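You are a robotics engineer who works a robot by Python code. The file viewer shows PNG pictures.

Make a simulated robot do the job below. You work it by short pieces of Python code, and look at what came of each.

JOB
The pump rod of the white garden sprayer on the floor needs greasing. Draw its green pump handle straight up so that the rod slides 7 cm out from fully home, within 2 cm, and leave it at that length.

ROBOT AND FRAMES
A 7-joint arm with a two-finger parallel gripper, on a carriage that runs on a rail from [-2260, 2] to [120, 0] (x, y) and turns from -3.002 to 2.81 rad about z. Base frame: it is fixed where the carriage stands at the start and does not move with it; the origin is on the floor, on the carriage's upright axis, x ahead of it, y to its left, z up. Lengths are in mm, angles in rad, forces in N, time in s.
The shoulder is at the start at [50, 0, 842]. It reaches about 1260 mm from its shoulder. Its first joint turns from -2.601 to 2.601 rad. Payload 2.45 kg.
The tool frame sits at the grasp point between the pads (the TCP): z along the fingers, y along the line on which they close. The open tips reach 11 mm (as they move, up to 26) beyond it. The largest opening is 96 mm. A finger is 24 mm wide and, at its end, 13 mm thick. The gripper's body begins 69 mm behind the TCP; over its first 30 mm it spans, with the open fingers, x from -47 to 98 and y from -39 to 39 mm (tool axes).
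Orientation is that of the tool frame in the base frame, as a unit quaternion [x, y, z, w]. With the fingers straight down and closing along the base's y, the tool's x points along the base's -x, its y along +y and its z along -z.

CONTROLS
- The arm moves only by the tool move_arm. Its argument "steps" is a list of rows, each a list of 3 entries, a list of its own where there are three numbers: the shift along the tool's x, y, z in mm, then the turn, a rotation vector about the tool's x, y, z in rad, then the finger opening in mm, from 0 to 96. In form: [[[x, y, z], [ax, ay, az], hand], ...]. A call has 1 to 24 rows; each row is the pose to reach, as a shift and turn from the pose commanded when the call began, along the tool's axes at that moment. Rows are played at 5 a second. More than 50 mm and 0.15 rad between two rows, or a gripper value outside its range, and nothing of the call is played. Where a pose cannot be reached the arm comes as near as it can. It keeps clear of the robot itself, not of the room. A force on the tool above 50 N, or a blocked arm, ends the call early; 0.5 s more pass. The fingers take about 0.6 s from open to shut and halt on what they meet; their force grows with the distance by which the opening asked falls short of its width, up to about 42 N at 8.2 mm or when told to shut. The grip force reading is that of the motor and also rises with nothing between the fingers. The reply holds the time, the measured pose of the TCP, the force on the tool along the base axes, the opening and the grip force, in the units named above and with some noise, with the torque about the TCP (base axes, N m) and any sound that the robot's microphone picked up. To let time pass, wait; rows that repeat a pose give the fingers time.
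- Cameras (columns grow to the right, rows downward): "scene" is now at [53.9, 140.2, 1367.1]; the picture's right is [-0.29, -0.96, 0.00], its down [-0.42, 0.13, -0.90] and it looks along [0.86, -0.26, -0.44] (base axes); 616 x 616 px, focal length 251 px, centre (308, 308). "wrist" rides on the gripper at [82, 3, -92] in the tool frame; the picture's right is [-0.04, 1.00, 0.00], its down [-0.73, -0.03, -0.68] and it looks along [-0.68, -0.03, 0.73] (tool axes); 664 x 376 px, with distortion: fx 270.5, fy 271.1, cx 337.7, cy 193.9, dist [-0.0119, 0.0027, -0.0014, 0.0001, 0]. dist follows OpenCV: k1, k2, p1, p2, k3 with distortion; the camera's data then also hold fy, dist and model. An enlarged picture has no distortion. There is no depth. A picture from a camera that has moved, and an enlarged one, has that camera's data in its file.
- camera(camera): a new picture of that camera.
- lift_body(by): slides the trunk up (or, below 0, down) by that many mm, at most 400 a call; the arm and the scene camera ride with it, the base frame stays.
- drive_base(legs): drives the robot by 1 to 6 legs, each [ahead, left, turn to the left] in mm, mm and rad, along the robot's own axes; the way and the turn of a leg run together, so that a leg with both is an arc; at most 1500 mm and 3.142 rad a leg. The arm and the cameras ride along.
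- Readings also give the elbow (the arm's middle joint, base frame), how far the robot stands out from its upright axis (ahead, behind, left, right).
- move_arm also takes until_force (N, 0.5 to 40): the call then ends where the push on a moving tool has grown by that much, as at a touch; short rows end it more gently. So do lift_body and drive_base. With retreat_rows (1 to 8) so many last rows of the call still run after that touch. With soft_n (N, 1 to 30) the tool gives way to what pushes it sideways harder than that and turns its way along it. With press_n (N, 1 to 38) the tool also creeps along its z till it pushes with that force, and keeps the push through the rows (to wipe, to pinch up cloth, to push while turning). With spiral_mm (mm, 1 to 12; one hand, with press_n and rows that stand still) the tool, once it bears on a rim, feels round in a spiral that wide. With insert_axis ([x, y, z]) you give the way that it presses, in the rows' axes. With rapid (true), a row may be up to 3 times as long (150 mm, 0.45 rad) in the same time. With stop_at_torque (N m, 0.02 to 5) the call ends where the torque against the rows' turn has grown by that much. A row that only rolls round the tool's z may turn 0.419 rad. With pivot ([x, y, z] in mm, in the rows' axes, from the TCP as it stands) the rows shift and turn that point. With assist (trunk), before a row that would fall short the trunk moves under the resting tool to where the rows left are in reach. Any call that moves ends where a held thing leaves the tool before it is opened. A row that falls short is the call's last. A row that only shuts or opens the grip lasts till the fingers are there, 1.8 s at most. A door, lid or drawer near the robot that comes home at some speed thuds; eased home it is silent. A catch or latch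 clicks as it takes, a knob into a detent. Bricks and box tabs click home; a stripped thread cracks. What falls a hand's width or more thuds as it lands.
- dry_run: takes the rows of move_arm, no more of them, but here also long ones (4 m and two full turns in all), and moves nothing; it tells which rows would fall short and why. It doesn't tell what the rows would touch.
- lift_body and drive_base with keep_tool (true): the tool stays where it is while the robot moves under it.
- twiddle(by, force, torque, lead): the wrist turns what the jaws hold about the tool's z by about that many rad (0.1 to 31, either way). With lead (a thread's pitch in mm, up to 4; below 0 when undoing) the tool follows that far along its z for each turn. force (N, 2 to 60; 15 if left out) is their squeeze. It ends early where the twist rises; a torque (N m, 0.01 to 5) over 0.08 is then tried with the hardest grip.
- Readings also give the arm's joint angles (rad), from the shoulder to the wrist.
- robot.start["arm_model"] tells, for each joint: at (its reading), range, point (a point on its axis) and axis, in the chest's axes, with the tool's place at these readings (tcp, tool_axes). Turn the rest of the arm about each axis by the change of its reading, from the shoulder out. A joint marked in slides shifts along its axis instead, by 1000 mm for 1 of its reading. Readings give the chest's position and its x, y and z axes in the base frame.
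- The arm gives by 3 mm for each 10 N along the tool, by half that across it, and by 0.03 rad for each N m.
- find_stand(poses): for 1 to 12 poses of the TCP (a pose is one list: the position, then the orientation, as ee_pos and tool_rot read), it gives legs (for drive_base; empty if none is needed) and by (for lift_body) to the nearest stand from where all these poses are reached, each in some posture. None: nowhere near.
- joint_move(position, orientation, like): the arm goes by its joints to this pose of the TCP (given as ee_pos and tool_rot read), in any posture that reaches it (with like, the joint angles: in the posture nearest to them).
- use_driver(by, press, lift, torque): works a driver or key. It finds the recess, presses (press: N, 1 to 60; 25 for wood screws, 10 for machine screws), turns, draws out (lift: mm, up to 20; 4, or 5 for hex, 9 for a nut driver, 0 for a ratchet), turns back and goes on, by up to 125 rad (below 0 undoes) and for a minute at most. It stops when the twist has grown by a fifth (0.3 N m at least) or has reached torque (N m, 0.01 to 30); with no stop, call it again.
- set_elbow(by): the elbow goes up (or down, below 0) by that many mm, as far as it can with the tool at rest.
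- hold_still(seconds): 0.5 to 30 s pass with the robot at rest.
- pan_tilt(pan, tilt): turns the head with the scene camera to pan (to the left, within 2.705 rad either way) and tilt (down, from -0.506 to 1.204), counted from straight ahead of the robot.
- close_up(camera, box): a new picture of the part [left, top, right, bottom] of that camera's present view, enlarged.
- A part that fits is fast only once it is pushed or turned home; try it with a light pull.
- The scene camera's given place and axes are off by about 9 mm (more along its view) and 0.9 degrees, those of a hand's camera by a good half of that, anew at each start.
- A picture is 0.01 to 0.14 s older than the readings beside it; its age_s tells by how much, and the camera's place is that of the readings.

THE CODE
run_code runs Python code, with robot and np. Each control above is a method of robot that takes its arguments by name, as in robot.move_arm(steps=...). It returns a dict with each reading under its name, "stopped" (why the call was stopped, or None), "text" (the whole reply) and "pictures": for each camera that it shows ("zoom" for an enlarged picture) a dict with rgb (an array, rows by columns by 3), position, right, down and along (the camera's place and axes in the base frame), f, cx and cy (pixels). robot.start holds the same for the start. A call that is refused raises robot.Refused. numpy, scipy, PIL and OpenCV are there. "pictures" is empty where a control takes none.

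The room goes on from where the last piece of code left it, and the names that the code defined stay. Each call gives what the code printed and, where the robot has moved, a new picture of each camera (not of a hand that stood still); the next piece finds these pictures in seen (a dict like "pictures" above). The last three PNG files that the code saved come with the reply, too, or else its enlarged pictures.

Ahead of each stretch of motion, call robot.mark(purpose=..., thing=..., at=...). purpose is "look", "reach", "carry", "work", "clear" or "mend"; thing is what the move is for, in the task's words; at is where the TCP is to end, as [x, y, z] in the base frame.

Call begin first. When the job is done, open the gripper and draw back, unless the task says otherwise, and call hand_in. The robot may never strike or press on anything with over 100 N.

Request:
begin()

```text
The code runs in /workdir/runs/start0.
time_s: 0.0
ee_pos: [642.4, 353.0, 760.8]
tool_rot: [0.001, 1.0, 0.0, 0.001]
force: [-0.5, -0.3, -0.2]
wrist_torque: [0.03, -0.01, 0.01]
opening: 96.0
finger_force: 0.1
joint angles: [-0.538, 1.765, 0.141, 0.101, 0.0, -1.765, 0.538]
elbow: [558.2, 301.4, 957.4]
trunk travel left (down, up): [-347.0, 363.0]
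robot x, y, heading: [-1.0, -0.3, -0.004]
stands out: [693.0, 2470.0, 423.0, 219.0]
chest position: [0.2, -0.8, 841.1]
chest axes: [[1.0, 0.0, 0.0], [0.0, 1.0, 0.0], [0.0, 0.0, 1.0]]
head pan, tilt: [-0.293, 0.457]
at 0 s; pictures: scene, wrist
```

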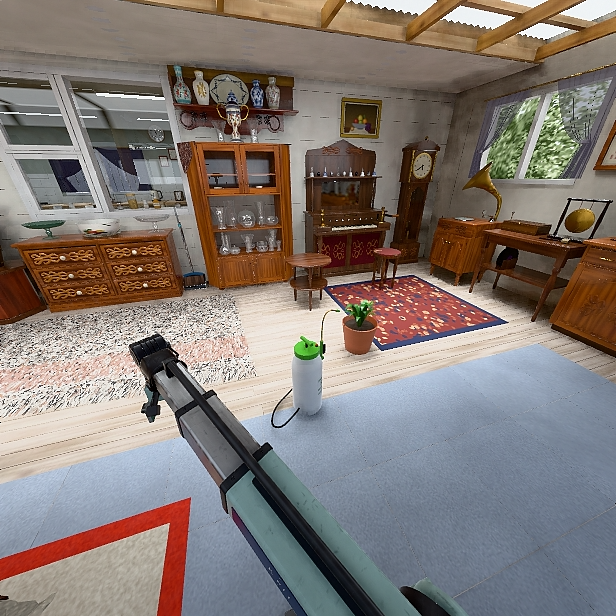

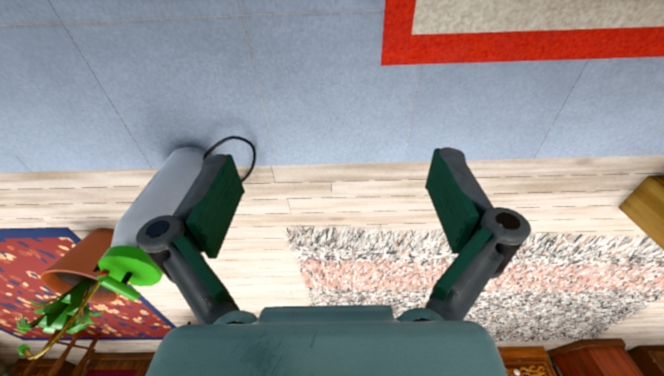

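```python
print(robot.start.keys())
for k,v in robot.start.items():
    if k not in('pictures','text'): print(k,v)
for c,p in robot.start['pictures'].items():
    print(c,{k:v for k,v in p.items() if k!='rgb'})
z1=robot.close_up(camera='scene',box=[250,295,390,435])
z2=robot.close_up(camera='scene',box=[280,315,345,380])
z3=robot.close_up(camera='wrist',box=[60,210,200,330])
from PIL import Image
for i,z in enumerate([z1,z2,z3]):
    p=z['pictures']['zoom']; print({k:v for k,v in p.items() if k!='rgb'},p['rgb'].shape)
    Image.fromarray(p['rgb']).save(f'z{i}.png')
```

```text
dict_keys(['stopped', 'text', 'time_s', 'ee_pos', 'tool_rot', 'force', 'wrist_torque', 'opening', 'finger_force', 'joint angles', 'elbow', 'trunk travel left (down, up)', 'robot x, y, heading', 'stands out', 'chest position', 'chest axes', 'head pan, tilt', 'pictures', 'arm_model'])
stopped None
time_s 0.0
ee_pos [642.4, 353.0, 760.8]
tool_rot [0.001, 1.0, 0.0, 0.001]
force [-0.5, -0.3, -0.2]
wrist_torque [0.03, -0.01, 0.01]
opening 96.0
finger_force 0.1
joint angles [-0.538, 1.765, 0.141, 0.101, 0.0, -1.765, 0.538]
elbow [558.2, 301.4, 957.4]
trunk travel left (down, up) [-347.0, 363.0]
robot x, y, heading [-1.0, -0.3, -0.004]
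stands out [693.0, 2470.0, 423.0, 219.0]
chest position [0.2, -0.8, 841.1]
chest axes [[1.0, 0.0, 0.0], [0.0, 1.0, 0.0], [0.0, 0.0, 1.0]]
head pan, tilt [-0.293, 0.457]
arm_model {'at': [-0.53721, 1.76523, 0.14224, 0.10088, 0.0, -1.76523, 0.53739], 'range': [[-2.56563, 2.56563], [0.66323, 2.40855], [0.0, 0.29671], [0.0, 0.29671], [-2.86234, 2.86234], [-2.00713, 2.00713], [-3.00197, 3.00197]], 'point': [[50.0, 0.0, -130.0], [50.0, 0.0, 0.0], [456.4, 242.1, 93.2], [558.3, 302.8, 116.5], [558.3, 302.8, 116.5], [642.6, 353.0, 135.8], [642.6, 353.0, 70.8]], 'axis': [[0.0, 0.0, -1.0], [0.5118, -0.8591, 0.0], [0.8429, 0.5022, 0.1932], [0.8429, 0.5022, 0.1932], [0.8429, 0.5022, 0.1932], [0.5118, -0.8591, 0.0001], [0.0, -0.0001, -1.0]], 'slides': [False, False, True, True, False, False, False], 'tcp': [642.6, 353.0, -80.8], 'tool_axes': [[-1.0, 0.0, 0.0], [0.0, 1.0, -0.0001], [0.0, -0.0001, -1.0]]}
scene {'position': array([  53.9,  140.2, 1367.1]), 'right': array([-0.289 , -0.9573,  0.    ]), 'down': array([-0.423 ,  0.1277, -0.8971]), 'along': array([ 0.8588, -0.2592, -0.4418]), 'f': 251.0, 'cx': 308.0, 'cy': 308.0, 'age_s': 0.123}
wrist {'position': array([562.6, 356.4, 852.6]), 'right': array([0.0391, 0.9992, 0.0012]), 'down': array([ 0.732 , -0.0295,  0.6807]), 'along': array([ 0.6802, -0.0257, -0.7326]), 'f': 270.5, 'cx': 337.7, 'cy': 193.9, 'fy': 271.1, 'dist': array([-0.0119,  0.0027, -0.0014,  0.0001,  0.    ]), 'model': 'radial', 'age_s': 0.132}
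{'position': array([  53.9,  140.2, 1367.1]), 'right': array([-0.289 , -0.9573,  0.    ]), 'down': array([-0.423 ,  0.1277, -0.8971]), 'along': array([ 0.8588, -0.2592, -0.4418]), 'f': 1104.2, 'cx': 255.2, 'cy': 57.2, 'age_s': 0.123} (616, 616, 3)
{'position': array([  53.9,  140.2, 1367.1]), 'right': array([-0.289 , -0.9573,  0.    ]), 'down': array([-0.423 ,  0.1277, -0.8971]), 'along': array([ 0.8588, -0.2592, -0.4418]), 'f': 2378.3, 'cx': 265.4, 'cy': -66.3, 'age_s': 0.123} (616, 616, 3)
{'position': array([562.6, 356.4, 852.6]), 'right': array([0.0391, 0.9992, 0.0012]), 'down': array([ 0.732 , -0.0295,  0.6807]), 'along': array([ 0.6802, -0.0257, -0.7326]), 'f': 836.1, 'cx': 980.3, 'cy': -50.2, 'age_s': 0.132} (377, 664, 3)
at 0 s; pictures: z0.png, z1.png, z2.png
```

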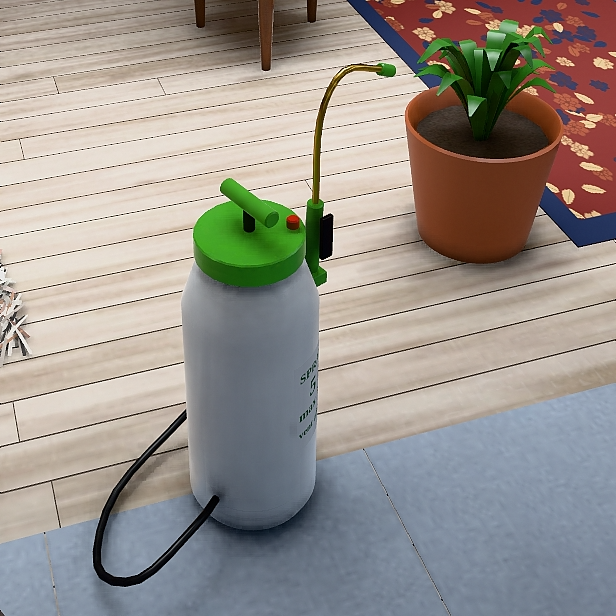

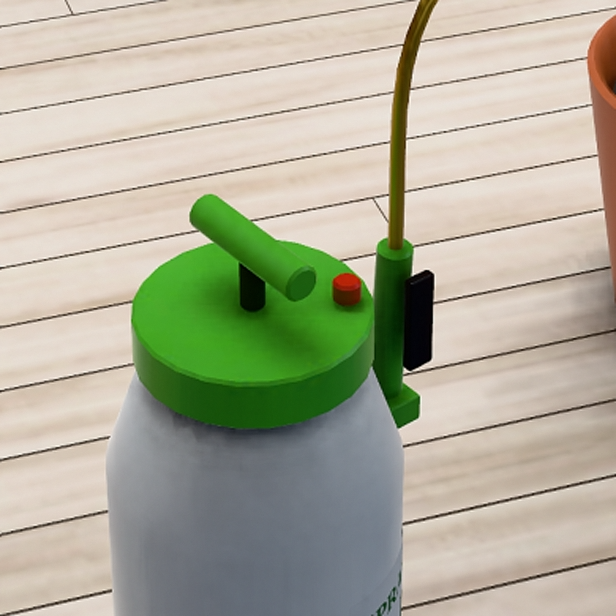

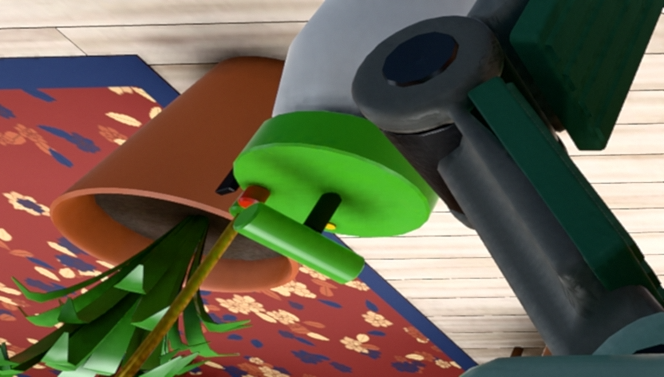

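```python
def ray(p,u,v):
    d=p['along']+p['right']*(u-p['cx'])/p['f']+p['down']*(v-p['cy'])/p.get('fy',p['f'])
    return np.array(p['position'],float),d/np.linalg.norm(d)
def tri(*rs):
    A=np.zeros((3,3));b=np.zeros(3)
    for o,d in rs:
        M=np.eye(3)-np.outer(d,d);A+=M;b+=M@o
    x=np.linalg.solve(A,b)
    return x.round(1),[round(float(np.linalg.norm(np.cross(x-o,d))),1) for o,d in rs]
def proj(p,X):
    d=np.array(X)-p['position'];z=d@p['along']
    return p['cx']+p['f']*(d@p['right'])/z,p['cy']+p.get('fy',p['f'])*(d@p['down'])/z
def atz(r,z):
    o,d=r;return (o+d*(z-o[2])/d[2]).round(1)
S0,S1,W0=[z['pictures']['zoom'] for z in (z1,z2,z3)]
for n,a,b in [('near',(301,283),(246,219)),('far',(204,209),(355,268)),('rodbase',(252,305),(331,198)),('red',(346,281),(248,200))]:
    print(n,tri(ray(S1,*a),ray(W0,*b)))
print(atz(ray(S0,255,530),0),atz(ray(S0,255,485),0))
z4=robot.close_up(camera='scene',box=[290,326,328,364])
z5=robot.close_up(camera='wrist',box=[90,250,165,310])
z6=robot.close_up(camera='scene',box=[285,365,335,415])
for i,z in enumerate([z4,z5,z6]):
    Image.fromarray(z['pictures']['zoom']['rgb']).save(f'z{i}.png')
```

```text
near (array([1138.8, -218.4,  547.8]), [27.8, 27.8])
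far (array([1234.2, -188.5,  543.1]), [30.7, 30.7])
rodbase (array([1180.8, -200.9,  506.7]), [28.6, 28.6])
red (array([1169. , -257.1,  517.3]), [31.4, 31.4])
[1175.7 -198.     0. ] [1257.5 -222.7    0. ]
at 0 s; pictures: z0.png, z1.png, z2.png
```

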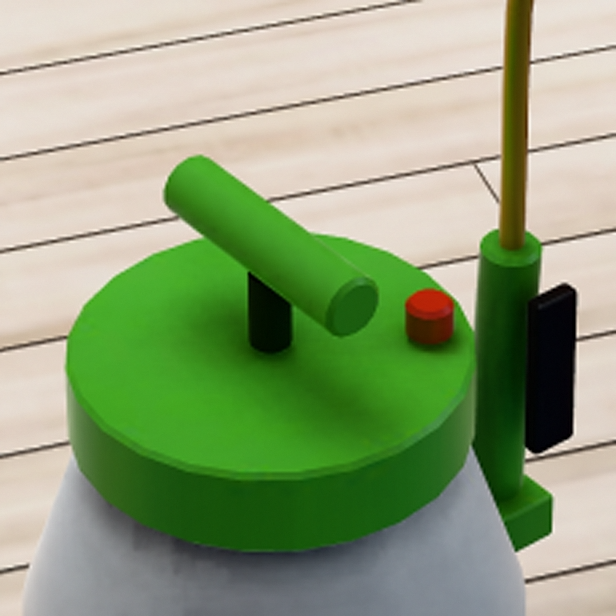

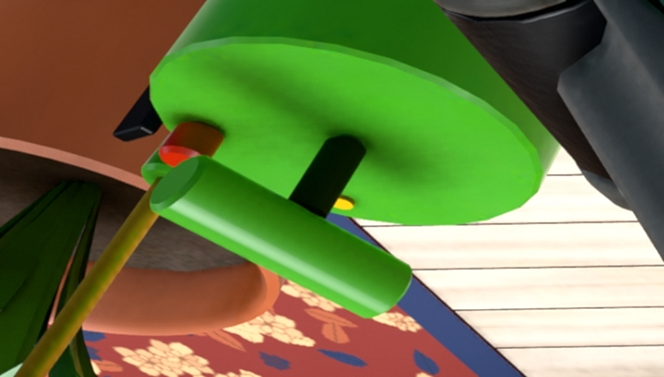

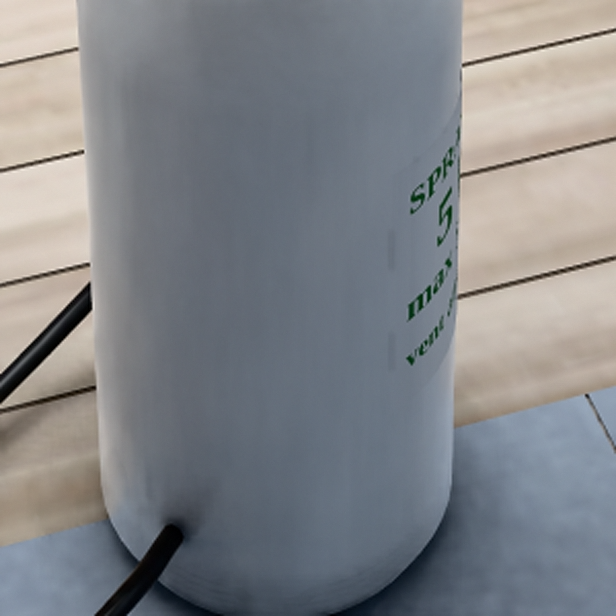

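```python
from PIL import ImageDraw
def zoom(cam,box): return robot.close_up(camera=cam,box=box)['pictures']['zoom']
S2=z4['pictures']['zoom'];W1=z5['pictures']['zoom']
Sa=zoom('scene',[120,440,240,560]);Sb=zoom('scene',[220,340,340,460]);Sc=zoom('scene',[110,325,220,435])
Wa=zoom('wrist',[220,0,440,124]);Wb=zoom('wrist',[130,120,350,244]);Wc=zoom('wrist',[0,200,220,324])
def sheet(ps,name,horizontal=True):
    ims=[p['rgb'] for p in ps]
    if horizontal:
        h=min(i.shape[0] for i in ims);im=np.hstack([i[:h] for i in ims])
    else:
        w=min(i.shape[1] for i in ims);im=np.vstack([i[:,:w] for i in ims])
    Image.fromarray(im).save(name)
sheet([Sa,Sb],'a.png');sheet([Wa,Wb,Wc],'b.png',False);sheet([Sc],'c.png')
print([p['rgb'].shape for p in (Wa,Wb,Wc)])
```

```text
[(377, 664, 3), (377, 664, 3), (377, 664, 3)]
at 0 s; pictures: a.png, b.png, c.png
```

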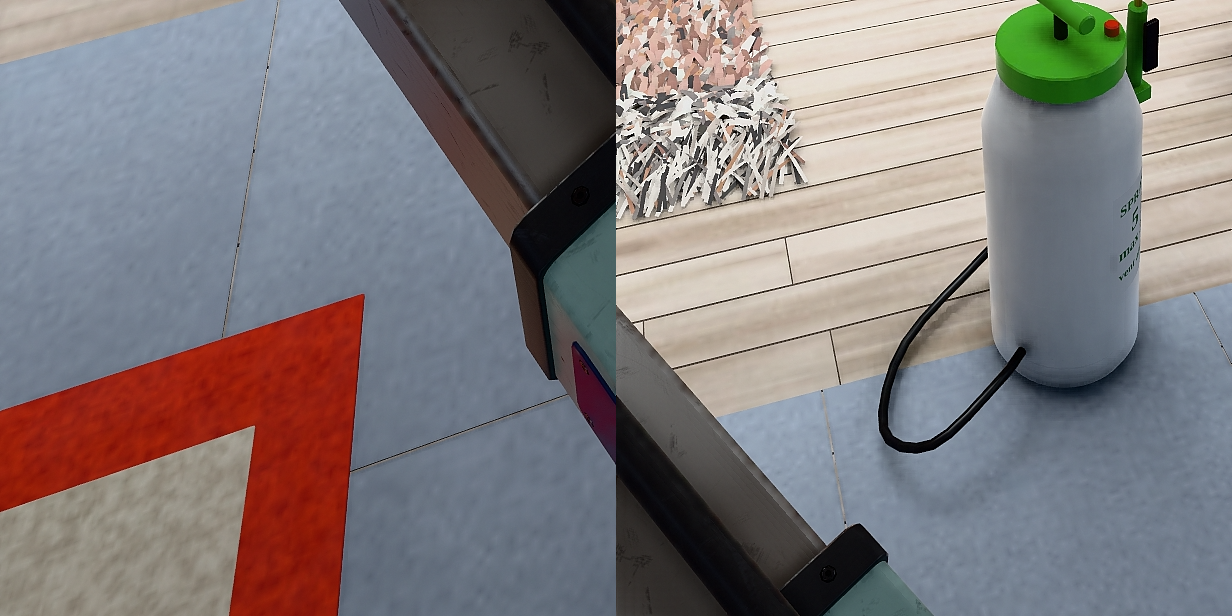

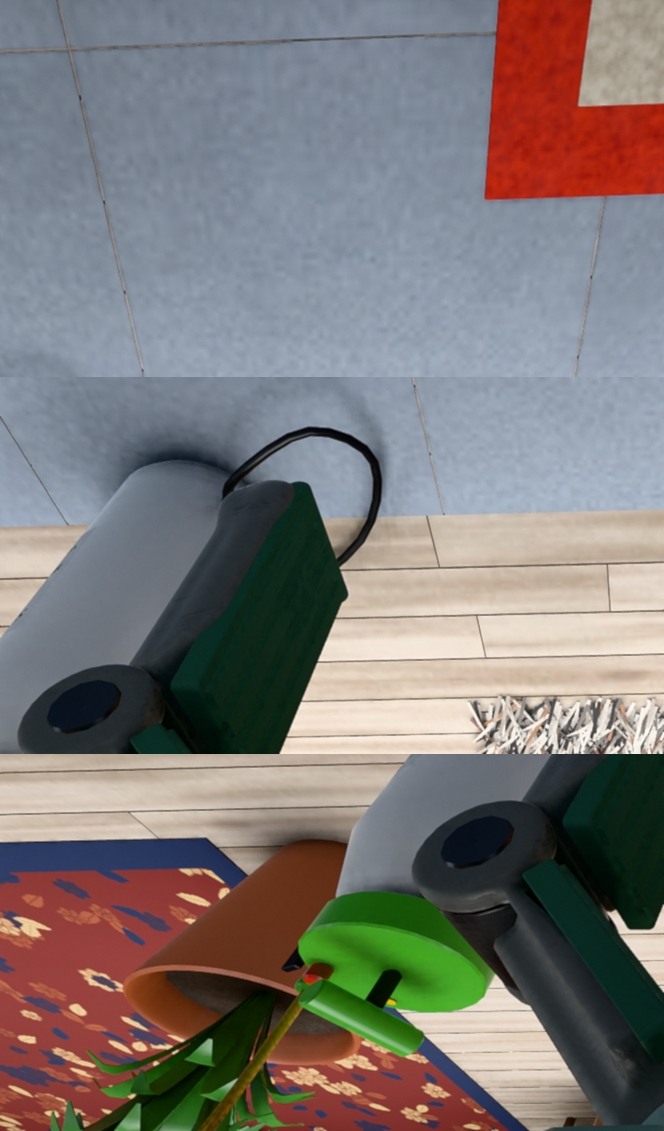

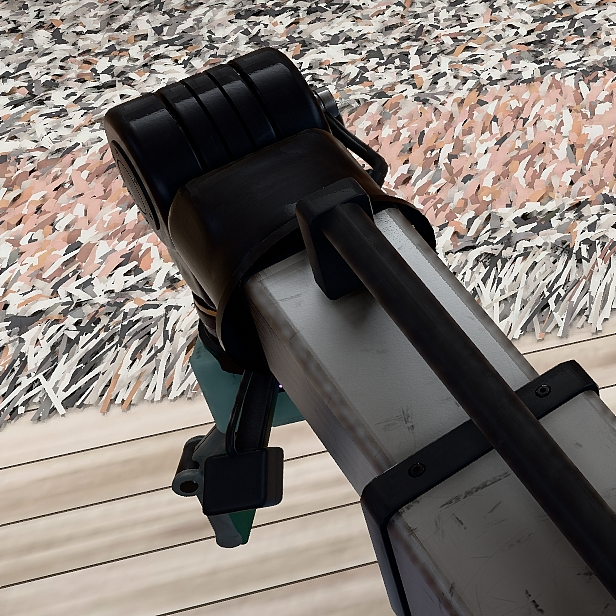

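```python
from scipy.spatial.transform import Rotation as R
from scipy.optimize import least_squares
def corr(p,e):
    Q=R.from_rotvec(e[3:]).as_matrix();q=dict(p)
    q['position']=np.array(p['position'])+e[:3]
    for k in('right','down','along'):q[k]=Q@p[k]
    return q
floor=[((Sa,364,294),(Wa,485,199)),((Sa,255,426),(Wa,579,107)),((Sa,222,339),(Wa,605,197)),((Sa,351,471),(Wa,496,33)),
((Sb,206,390),(Wb,443,138)),((Sb,223,385),(Wb,427,139)),((Sb,214,330),(Wb,439,190)),((Sb,177,284),(Wb,477,238)),((Sb,169,237),(Wb,485,280)),((Sb,579,293),(Wb,67,147)),((S0,578,247),(Wc,206,84))]
for a,b in floor: print(atz(ray(*a),0),atz(ray(*b),0))
free={'near':((S2,353,307),(W1,176,183)),'rodbase':((S2,270,338),(W1,346,147)),'red':((S2,430,303),(W1,180,155)),'wandtop':((S2,512,246),(W1,160,172))}
def res(x):
    e1,e2=x[:6],x[6:12];r=[*(e1[:3]/6),*(e1[3:]/.010),*(e2[:3]/3.5),*(e2[3:]/.006)]
    P=x[12:].reshape(-1,3)
    for i,(a,b) in enumerate(floor+list(free.values())[:3]):
        for (p,u,v),e in((a,e1),(b,e2)):
            uu,vv=proj(corr(p,e),P[i]);s=p['f']*.0015
            r+=[(uu-u)/s,(vv-v)/s]
        if i<len(floor):r.append((P[i,2]-2)/3)
    return np.array(r)
x0=np.r_[np.zeros(12),np.ravel([tri(ray(*a),ray(*b))[0] for a,b in floor+list(free.values())[:3]])]
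s=least_squares(res,x0,x_scale='jac');np.set_printoptions(suppress=True,precision=4)
print(s.x[:12],s.cost);print(s.x[12:].reshape(-1,3).round(1));print(s.fun.round(1))
eS,eW=s.x[:6],s.x[6:12]
print('far',tri(ray(corr(S2,eS),190,184),ray(corr(W1,eW),388,290)))
```

```text
[878.5 487.1  -0. ] [836.4 475.7   0. ]
[794.5 567.    0. ] [758.8 557.2   0. ]
[876.3 608.4   0. ] [839.2 594.7   0. ]
[735.9 482.6   0. ] [698.1 475.8   0. ]
[1262.6  104.4    0. ] [1192.5   92.1    0. ]
[1264.1   82.5    0. ] [1193.2   70.9    0. ]
[1358.    81.8    0. ] [1281.    69.3    0. ]
[1455.9  120.9    0. ] [1374.7  106.6    0. ]
[1552.1  122.5    0. ] [1464.1  104.1    0. ]
[1276.8 -414.5    0. ] [1187.3 -405.9    0. ]
[ 1663.2 -1045.9     0. ] [ 1526.5 -1008.4     0. ]
[-2.7557 -2.3003 -9.3174  0.0088  0.0204 -0.0195  0.9377  0.7827  4.2639
 -0.0046 -0.0027  0.0064] 8.823074874947624
[[  839.7   474.7     2.2]
 [  761.1   555.9     1.5]
 [  841.4   594.2     1.6]
 [  701.    473.7     2.2]
 [ 1200.8    91.7     2.1]
 [ 1201.8    70.3     2.1]
 [ 1291.     68.7     1.8]
 [ 1385.7   106.1     1.4]
 [ 1475.9   104.7     1.8]
 [ 1200.8  -411.8     1.9]
 [ 1550.1 -1021.9     2.4]
 [ 1141.6  -235.4   524.1]
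 [ 1189.   -219.8   481. ]
 [ 1176.   -277.2   491.6]]
[-0.5 -0.4 -1.6  0.9  2.  -1.9  0.3  0.2  1.2 -0.8 -0.4  1.1  0.   0.1
 -0.   0.1  0.1 -0.1 -0.3  0.  -0.2 -0.2  0.2 -0.3  0.2 -0.2 -0.1 -0.
  0.1 -0.1  0.1  0.1  0.1 -0.2  0.1 -0.2  0.   0.1 -0.3  0.1 -0.2  0.
 -0.1  0.1 -0.1  0.  -0.1 -0.6  0.1 -0.4  0.1 -0.2 -0.1  0.3 -0.1  0.2
 -0.1 -0.1 -0.1 -0.  -0.1 -0.   0.1 -0.3  0.1 -0.2  0.1  0.1  0.3  0.
  0.1  0.1  0.3  0.   0.2  0.3  0.7  0.1  0.4]
far (array([1235. , -203.5,  522.7]), [0.3, 0.3])
at 0 s; pictures: none, as the robot has not moved
```

```python
Wd=zoom('wrist',[0,270,180,372]);Se=zoom('scene',[295,300,355,360])
sheet([Wd],'a.png');sheet([Se],'b.png')
print('wand base',tri(ray(corr(S2,eS),512,246),ray(corr(W1,eW),160,176)))
def ori(yaw,lean):
    return R.from_euler('z',yaw)*R.from_euler('y',-lean)*R.from_quat([0,1,0,0])
H=np.array([1188.5,-219.5,523.5]);yaw=np.radians(18.9)
for l in (0,8,12,16):
    q=ori(yaw,np.radians(l));zt=q.apply([0,0,1])
    ps=[[*map(float,p),*map(float,q.as_quat())] for p in (H-100*zt,H-[0,0,20],H+[0,0,75])]
    print(l,zt,robot.find_stand(poses=ps)['text'])
```

```text
wand base (array([1222.6, -326.9,  475.3]), [1.4, 1.4])
0 [ 0.  0. -1.] legs: None
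by: None
8 [ 0.1317  0.0451 -0.9903] legs: None
by: None
12 [ 0.1967  0.0673 -0.9781] legs: None
by: None
16 [ 0.2608  0.0893 -0.9613] legs: None
by: None
at 0 s; pictures: scene, wrist, a.png, b.png
```

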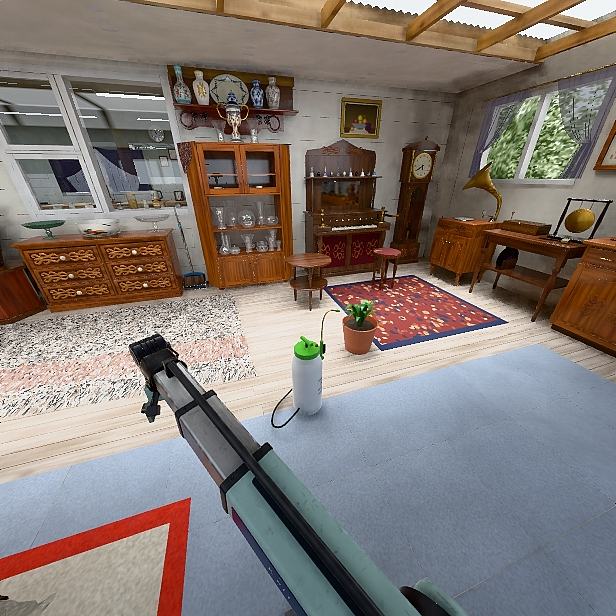

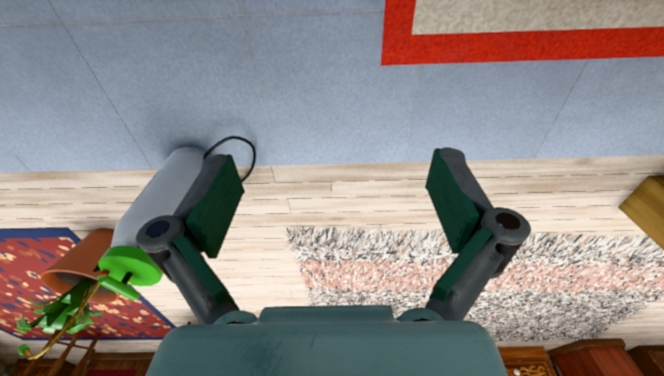

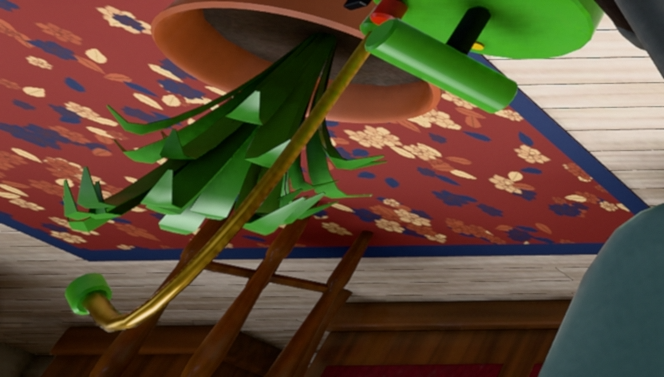

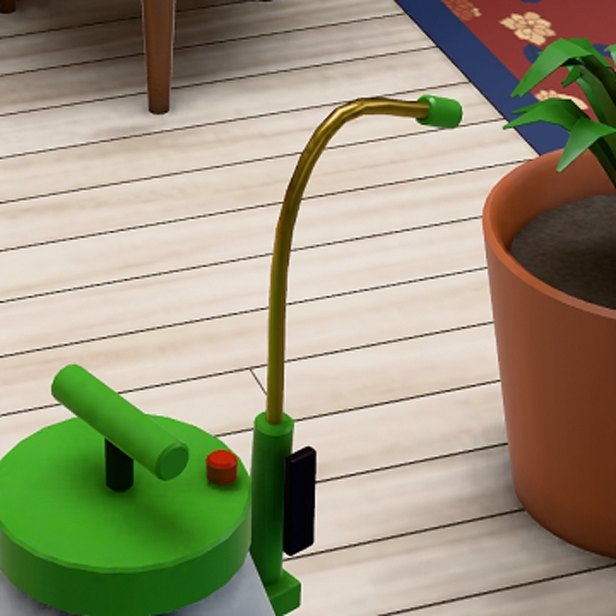

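```python
cur=robot.start
def row(p,q,g,cur):
    q0=R.from_quat(cur['tool_rot']);p0=np.array(cur['ee_pos'])
    return [q0.inv().apply(np.array(p)-p0).tolist(),(q0.inv()*q).as_rotvec().tolist(),float(g)]
for l in (0,10,15,20,30,45):
    q=ori(yaw,np.radians(l));zt=q.apply([0,0,1])
    P=(H-100*zt,H-[0,0,20],H+[0,0,75],H+[0,0,75]-90*zt)
    ps=[[*map(float,p),*map(float,q.as_quat())] for p in P]
    print(l,robot.find_stand(poses=ps)['text'])
    print(robot.dry_run(steps=[row(p-[118,0,0],q,60,cur) for p in P])['text'])
```

```text
0 legs: None
by: None
every row is in reach
10 legs: None
by: None
every row is in reach
15 legs: None
by: None
every row is in reach
20 legs: [[117.9, -0.1, 0.0]]
by: -100.0
every row is in reach
30 legs: [[117.9, -0.1, 0.0]]
by: 0.0
every row is in reach
45 legs: [[117.9, -0.1, 0.0]]
by: -100.0
every row is in reach
at 0 s; pictures: scene, wrist
```

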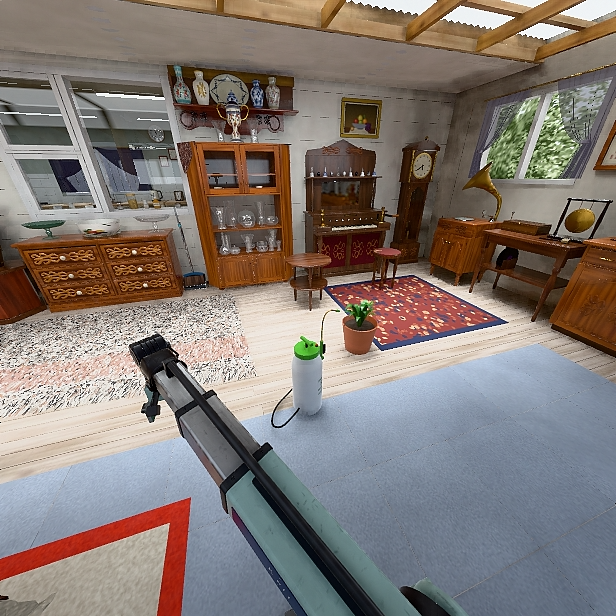

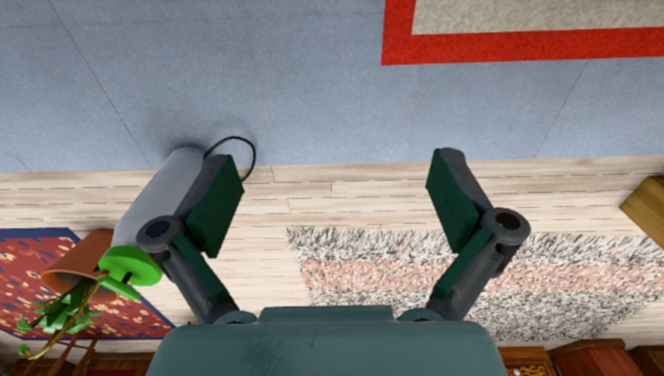

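```python
lean=np.radians(15);qg=ori(yaw,lean);zt=qg.apply([0,0,1])
def ease(n,a=.25):
    t=(np.arange(n)+.5)/n;v=np.minimum(1,np.minimum(t,1-t)/a);s=np.cumsum(v);return s/s[-1]
def line(p,q,g,n,cur,g0=None):
    d,r,_=row(p,q,g,cur);g0=g if g0 is None else g0
    return [[(np.array(d)*s).tolist(),(np.array(r)*s).tolist(),float(g0+(g-g0)*s)] for s in ease(n)]
pre=H-100*zt
robot.mark(purpose='reach',thing='green pump handle',at=pre.tolist())
cur=robot.drive_base(legs=[[118,0,0]]);print(cur['text'])
if not cur['stopped']:
    st=line(pre,qg,60,21,cur,96);t=robot.dry_run(steps=st)['text'];print(t)
    if 'every row' in t:
        cur=robot.move_arm(steps=st);print(cur['text'])
```

```text
time_s: 1.4
ee_pos: [759.7, 353.7, 760.1]
tool_rot: [0.001, 1.0, 0.0, 0.001]
force: [0.4, 0.3, 0.9]
wrist_torque: [0.03, -0.01, 0.0]
opening: 96.0
finger_force: 0.1
joint angles: [-0.538, 1.765, 0.141, 0.101, 0.0, -1.766, 0.538]
elbow: [676.1, 302.7, 959.4]
trunk travel left (down, up): [-347.0, 363.0]
robot x, y, heading: [116.1, 0.1, 0.002]
stands out: [693.0, 2587.0, 423.0, 218.0]
chest position: [117.3, -0.2, 842.0]
chest axes: [[1.0, 0.0, 0.0001], [0.0, 1.0, 0.0], [-0.0001, 0.0, 1.0]]
head pan, tilt: [-0.293, 0.457]
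every row is in reach
time_s: 6.0
ee_pos: [1165.0, -228.1, 620.2]
tool_rot: [-0.163, 0.978, 0.022, 0.127]
force: [0.2, -0.2, 0.1]
wrist_torque: [0.04, 0.02, 0.0]
opening: 62.0
finger_force: 0.1
joint angles: [0.255, 1.559, 0.276, 0.241, 0.147, -1.342, -0.604]
elbow: [1014.2, -223.9, 831.0]
joints allow a turn about the tool's z of: [3.491, -2.269]
trunk travel left (down, up): [-347.0, 363.0]
robot x, y, heading: [116.4, 0.1, 0.002]
stands out: [1078.0, 2588.0, 295.0, 295.0]
chest position: [117.7, -0.2, 842.0]
chest axes: [[1.0, -0.0001, 0.0], [0.0001, 1.0, 0.0], [0.0, 0.0, 1.0]]
head pan, tilt: [-0.293, 0.457]
at 6 s; pictures: scene, wrist
```

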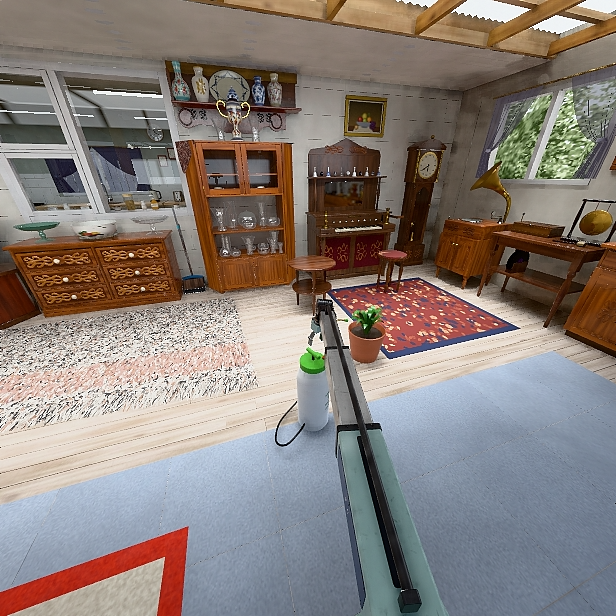

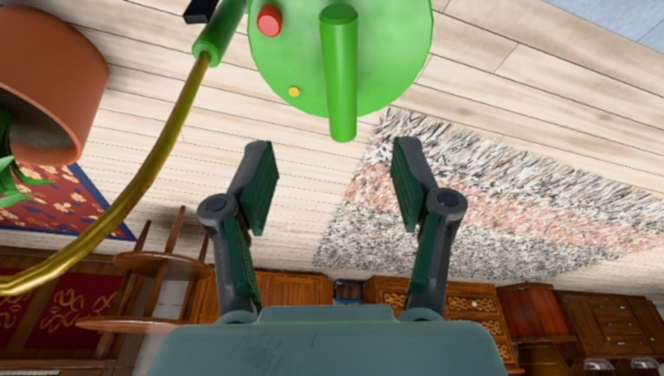

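```python
W2=zoom('wrist',[190,0,470,158]);S3=zoom('scene',[285,315,350,380])
def mark(p,pts,name):
    im=Image.fromarray(p['rgb']);d=ImageDraw.Draw(im)
    for X in pts:
        u,v=proj(p,X);d.line([u-5,v,u+5,v],fill='magenta');d.line([u,v-5,u,v+5],fill='magenta')
    im.save(name)
q00=R.from_quat(robot.start['tool_rot'])
def cw(p,cur):
    D=R.from_quat(cur['tool_rot'])*q00.inv();return corr(p,np.r_[D.apply(eW[:3]),D.apply(eW[3:])])
pts=[[1141.6,-235.4,524.1],[1235,-203.5,522.7],[1176,-277.2,491.6],[1189,-219.8,481],[1222.6,-326.9,475.3]]
curpre=cur
mark(cw(W2,cur),pts,'a.png');mark(corr(S3,eS),pts+[cur['ee_pos']],'b.png')
```

```text
at 6 s; pictures: a.png, b.png
```

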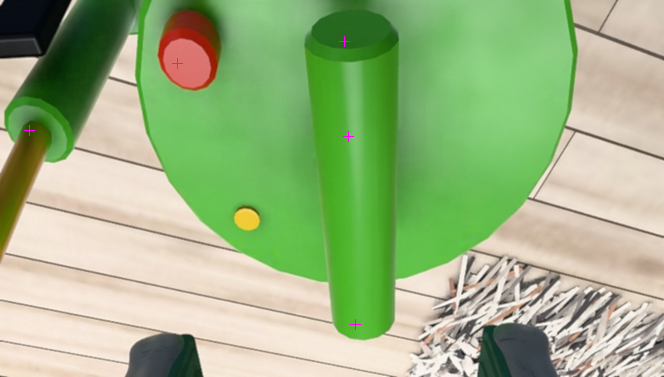

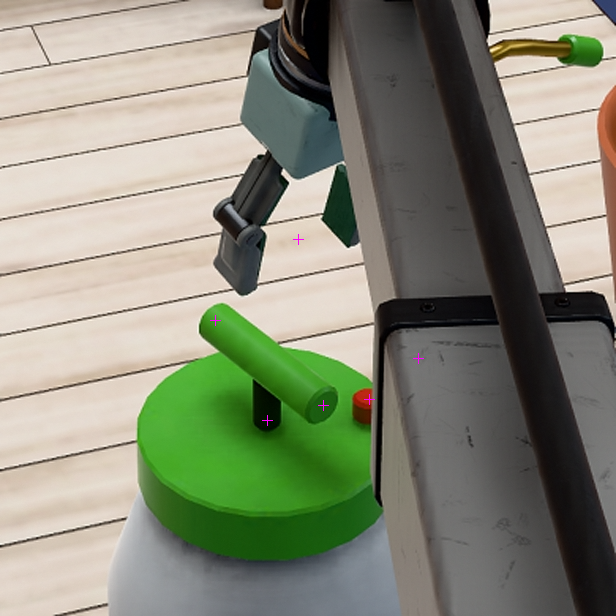

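```python
Wc2=cw(W2,cur)
def tri2(w,*o): return tri(*([w]*20),*o)[0]
near=tri2(ray(Wc2,351,30),ray(corr(W1,eW),176,183),ray(corr(S2,eS),353,307),ray(corr(S3,eS),322,405))
far=tri2(ray(Wc2,362,320),ray(corr(W1,eW),388,290),ray(corr(S2,eS),190,184),ray(corr(S3,eS),215,321))
red=tri2(ray(Wc2,188,63),ray(corr(W1,eW),180,155),ray(corr(S2,eS),430,303))
print(near,far,red,(near+far)/2,np.degrees(np.arctan2(*(far-near)[[1,0]])))
print('dia',93/Wc2['f']*((near-Wc2['position'])@Wc2['along']),65/Wc2['f']*((far-Wc2['position'])@Wc2['along']))
q=R.from_quat(cur['tool_rot'])
for y in(-31,31): print(proj(Wc2,np.array(cur['ee_pos'])+q.apply([11,y,20])))
print(q.inv().apply((near+far)/2-cur['ee_pos']))
```

```text
[1138.3 -234.8  525.4] [1231.1 -202.1  523.7] [1173.5 -274.1  494.3] [1184.7  -218.45  524.55] 19.410963795851984
dia 22.25794187390079 24.129677091166336
(np.float64(197.7586113688325), np.float64(322.3260718275411))
(np.float64(495.95054828690667), np.float64(314.2512060703908))
[ 3.4139  2.5786 98.0399]
at 6 s; pictures: none, as the robot has not moved
```

```python
yaw=np.radians(19.4);qg=ori(yaw,lean);zt=qg.apply([0,0,1])
H=(near+far)/2+qg.apply([0,1.5,0]);G=H-6*zt
robot.mark(purpose='reach',thing='green pump handle',at=G.tolist())
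cur=robot.move_arm(steps=line(G,qg,46,6,cur,60));print(cur['text'])
W3=zoom('wrist',[220,80,460,260]);S4=zoom('scene',[293,335,333,375])
mark(cw(W3,cur),[near,far,red],'a.png');mark(corr(S4,eS),[near,far,red,cur['ee_pos']],'b.png')
```

```text
time_s: 7.5
ee_pos: [1183.1, -216.4, 529.2]
tool_rot: [-0.168, 0.977, 0.022, 0.128]
force: [0.4, -0.6, -1.1]
wrist_torque: [0.0, -0.05, -0.02]
opening: 46.9
finger_force: 0.1
joint angles: [0.241, 1.468, 0.284, 0.251, 0.15, -1.253, -0.613]
elbow: [1032.1, -211.8, 750.7]
joints allow a turn about the tool's z of: [3.491, -2.269]
trunk travel left (down, up): [-347.0, 363.0]
robot x, y, heading: [116.4, 0.1, 0.002]
stands out: [1094.0, 2588.0, 295.0, 285.0]
chest position: [117.8, -0.2, 842.0]
chest axes: [[1.0, -0.0001, 0.0], [0.0001, 1.0, 0.0], [0.0, 0.0, 1.0]]
head pan, tilt: [-0.293, 0.457]
at 8 s; pictures: scene, wrist, a.png, b.png
```

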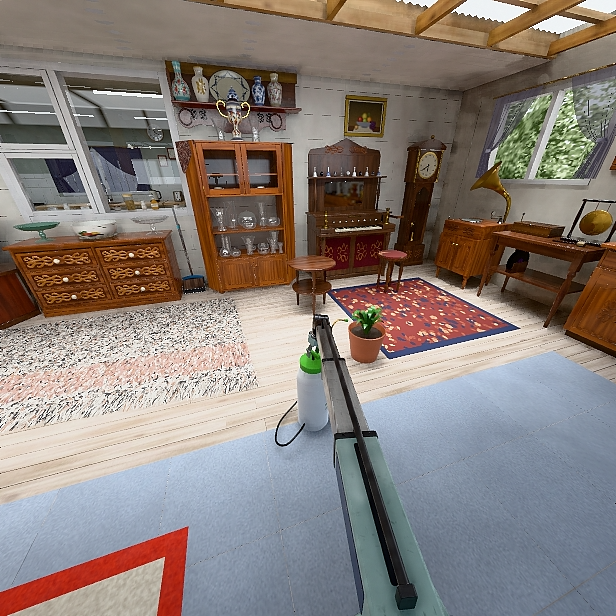

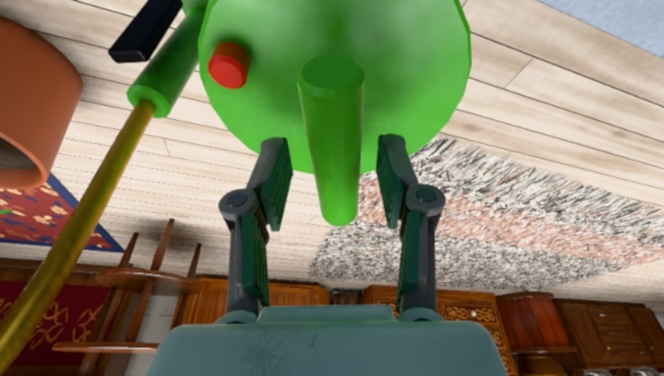

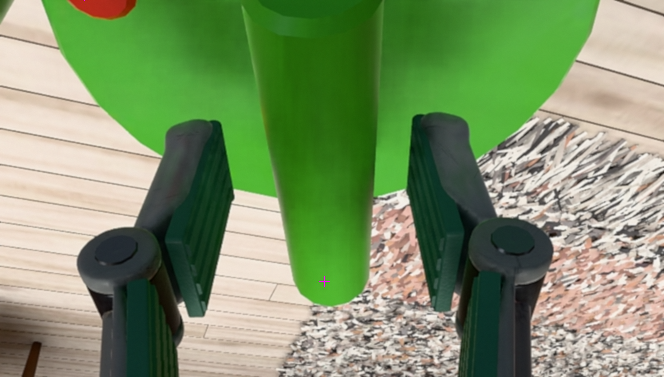

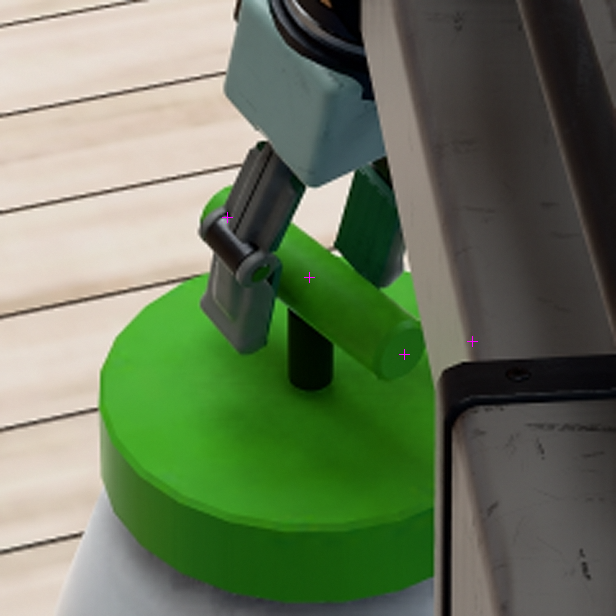

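```python
cur=robot.move_arm(steps=[[[0,0,0],[0,0,0],0]]);print(cur['text'])
grip=cur;P0=np.array(cur['ee_pos'])
up=qg.inv().apply([0,0,1])
if 17<cur['opening']<27 and not cur['stopped']:
    robot.mark(purpose='work',thing='green pump handle',at=(P0-[0,0,4]).tolist())
    cur=robot.move_arm(steps=[[(-up*d).tolist(),[0,0,0],0] for d in np.arange(1.5,13,1.5)],until_force=12);print(cur['text'])
S5=zoom('scene',[293,335,333,375]);sheet([S4,S5],'a.png')
```

```text
time_s: 8.3
ee_pos: [1182.5, -214.8, 530.2]
tool_rot: [-0.169, 0.977, 0.023, 0.129]
force: [-0.3, 4.3, 2.0]
mean force: [-0.35, 1.4, 0.46]
wrist_torque: [-0.05, -0.03, 0.0]
opening: 23.5
finger_force: 41.3
joint angles: [0.239, 1.468, 0.284, 0.251, 0.15, -1.253, -0.613]
elbow: [1033.0, -209.8, 748.7]
joints allow a turn about the tool's z of: [3.491, -2.269]
trunk travel left (down, up): [-347.0, 363.0]
robot x, y, heading: [116.4, 0.1, 0.002]
stands out: [1094.0, 2588.0, 296.0, 284.0]
chest position: [117.6, -0.0, 842.0]
chest axes: [[1.0, 0.0003, 0.0001], [-0.0003, 1.0, -0.0002], [-0.0001, 0.0002, 1.0]]
head pan, tilt: [-0.293, 0.457]
time_s: 10.2
ee_pos: [1182.5, -214.8, 530.0]
tool_rot: [-0.169, 0.977, 0.023, 0.129]
force: [-2.3, 3.3, 1.4]
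wrist_torque: [-0.02, -0.03, 0.01]
opening: 23.5
finger_force: 41.8
joint angles: [0.239, 1.468, 0.284, 0.251, 0.15, -1.253, -0.614]
elbow: [1033.0, -209.8, 748.7]
joints allow a turn about the tool's z of: [3.491, -2.269]
trunk travel left (down, up): [-347.0, 363.0]
robot x, y, heading: [116.4, 0.1, 0.002]
stands out: [1094.0, 2588.0, 296.0, 283.0]
chest position: [117.6, -0.1, 841.9]
chest axes: [[1.0, -0.0001, 0.0002], [0.0001, 1.0, -0.0001], [-0.0002, 0.0001, 1.0]]
head pan, tilt: [-0.293, 0.457]
stopped in row 7: the force on the tool changed by as much as was asked; the commanded pose now lies on the row's line, as far along as the tool got
at 10 s; pictures: scene, wrist, a.png
```

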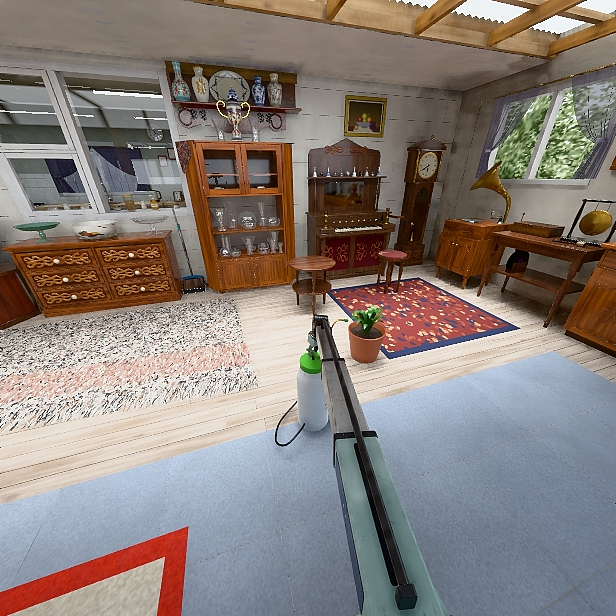

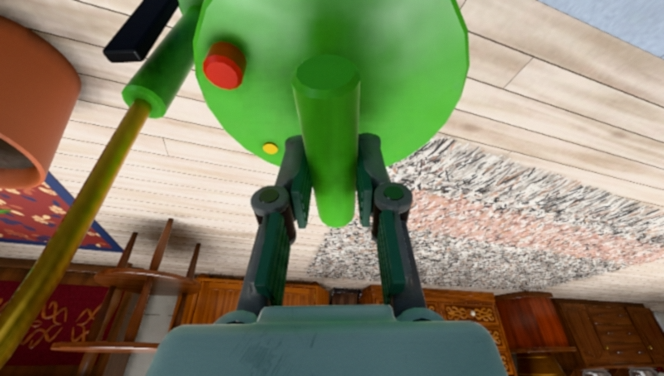

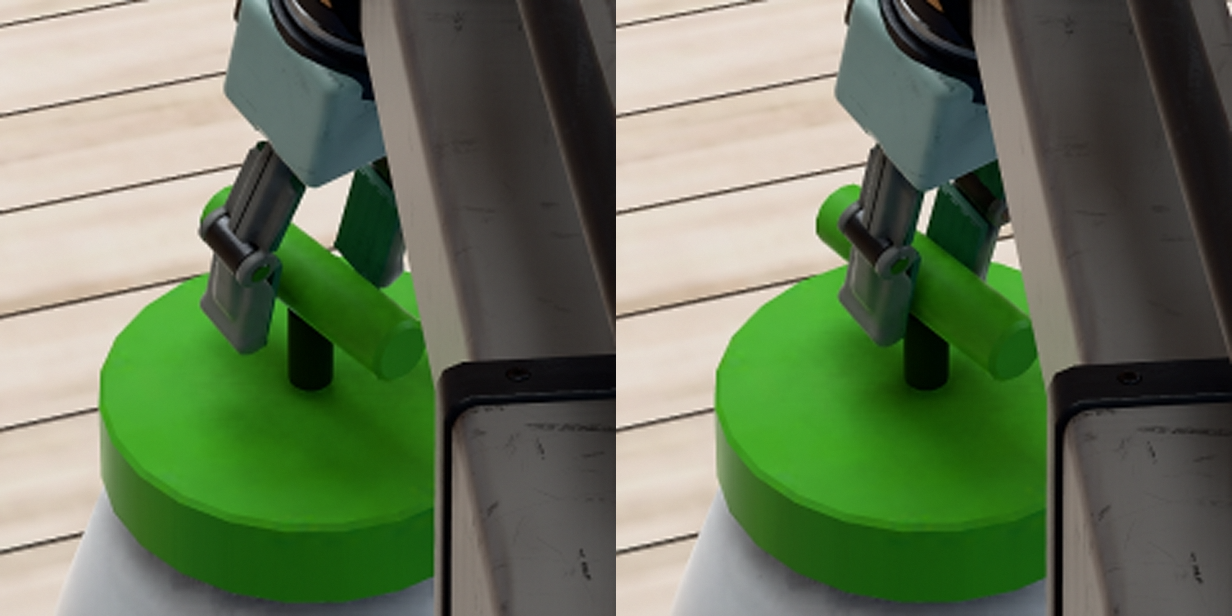

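```python
P0=np.array(cur['ee_pos'])
up=R.from_quat(cur['tool_rot']).inv().apply([0,0,1])
robot.mark(purpose='work',thing='green pump handle',at=(P0+[0,0,70]).tolist())
cur=robot.move_arm(steps=[[(up*71*s).tolist(),[0,0,0],0] for s in ease(16,.15)],until_force=22);print(cur['text'])
S6=zoom('scene',[293,335,333,375]);sheet([S5,S6],'a.png')
S7=zoom('scene',[255,320,375,440]);sheet([S7],'b.png')
```

```text
time_s: 14.0
ee_pos: [1182.9, -216.7, 596.8]
tool_rot: [-0.169, 0.977, 0.023, 0.129]
force: [-1.6, 2.1, -3.0]
wrist_torque: [0.02, -0.04, 0.03]
opening: 23.5
finger_force: 41.9
joint angles: [0.239, 1.536, 0.283, 0.25, 0.148, -1.321, -0.604]
elbow: [1031.8, -210.8, 809.9]
joints allow a turn about the tool's z of: [3.491, -2.269]
trunk travel left (down, up): [-347.0, 363.0]
robot x, y, heading: [116.4, 0.1, 0.002]
stands out: [1094.0, 2588.0, 295.0, 284.0]
chest position: [117.8, -0.3, 842.0]
chest axes: [[1.0, 0.0, -0.0003], [0.0, 1.0, 0.0], [0.0003, 0.0, 1.0]]
head pan, tilt: [-0.293, 0.457]
at 14 s; pictures: scene, wrist, a.png, b.png
```

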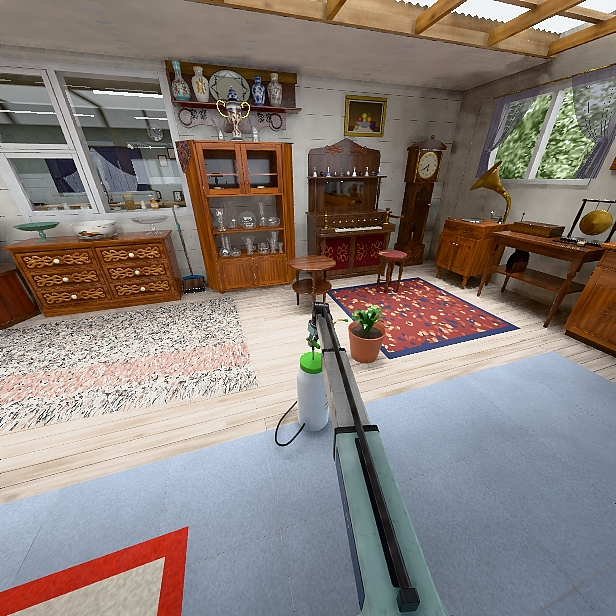

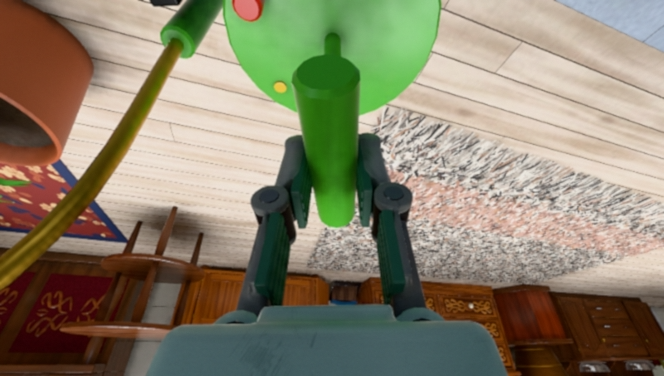

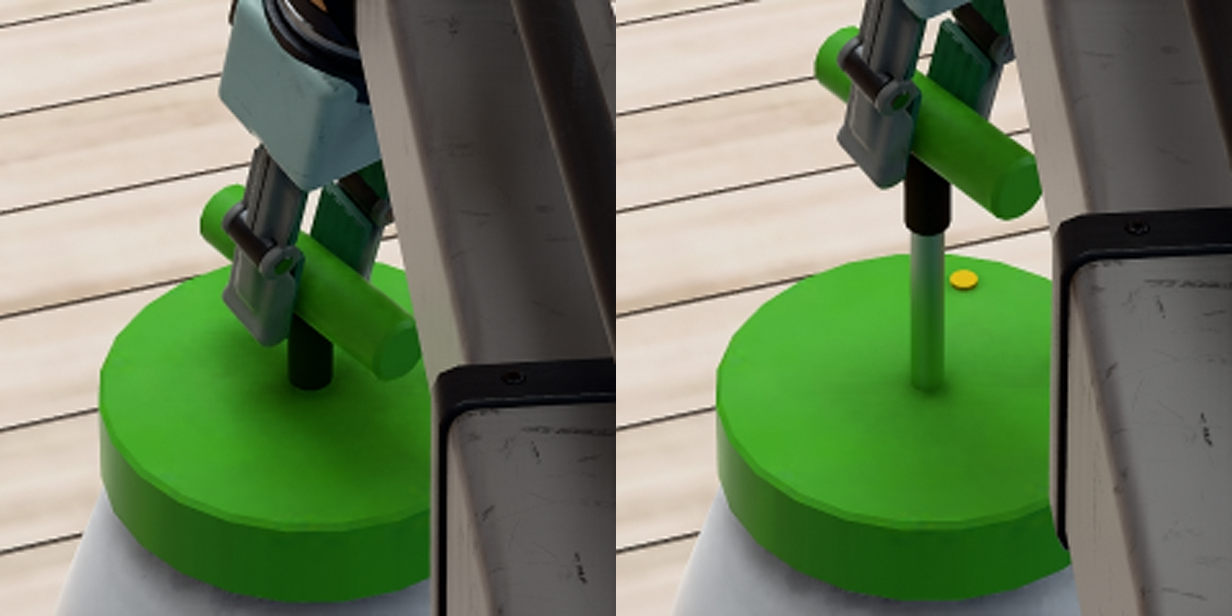

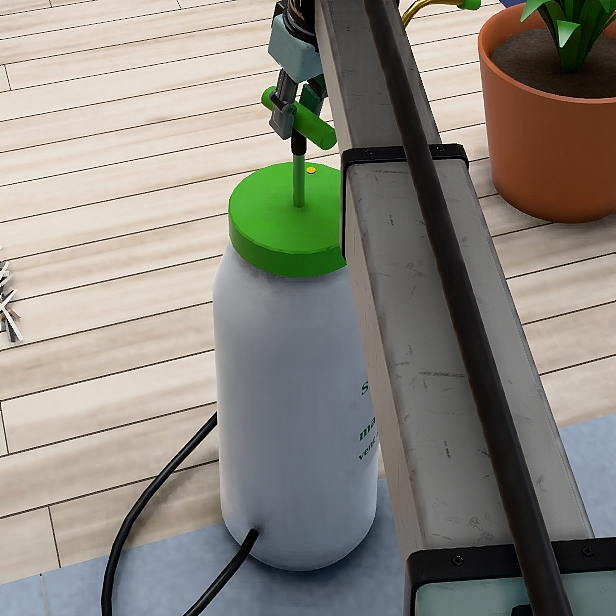

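```python
E=np.array(cur['ee_pos'])-130*zt
robot.mark(purpose='clear',thing='green pump handle',at=E.tolist())
st=[[[0,0,0],[0,0,0],60]]+[[[0,0,-130*float(s)],[0,0,0],60+36*float(s)] for s in np.minimum(ease(6),1)]
cur=robot.move_arm(steps=st);print(cur['text'])
import time
def zat(p,u,v,xy):
    o,d=ray(corr(p,eS),u,v);t=(np.array(xy)-o[:2])@d[:2]/(d[:2]@d[:2]);return (o+t*d)[2]
print('rod out, held',zat(S6,311,235,H[:2])-zat(S5,310,390,H[:2]))
S8=zoom('scene',[293,335,333,375]);time.sleep(3);S9=zoom('scene',[293,335,333,375]);sheet([S6,S9],'a.png')
sheet([zoom('scene',[255,310,395,450])],'b.png')
```

```text
time_s: 17.2
ee_pos: [1150.3, -228.2, 725.5]
tool_rot: [-0.169, 0.977, 0.022, 0.13]
force: [-0.6, 0.6, -0.9]
wrist_torque: [-0.03, 0.03, -0.01]
opening: 95.9
finger_force: 0.1
joint angles: [0.26, 1.667, 0.269, 0.237, 0.148, -1.45, -0.604]
elbow: [1004.0, -222.8, 923.4]
joints allow a turn about the tool's z of: [3.491, -2.269]
trunk travel left (down, up): [-347.0, 363.0]
robot x, y, heading: [116.4, 0.1, 0.002]
stands out: [1067.0, 2588.0, 295.0, 299.0]
chest position: [117.6, -0.3, 842.0]
chest axes: [[1.0, 0.0, 0.0], [0.0, 1.0, 0.0], [0.0, 0.0, 1.0]]
head pan, tilt: [-0.293, 0.457]
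rod out, held 67.12581004841343
at 17 s; pictures: scene, wrist, a.png, b.png
```

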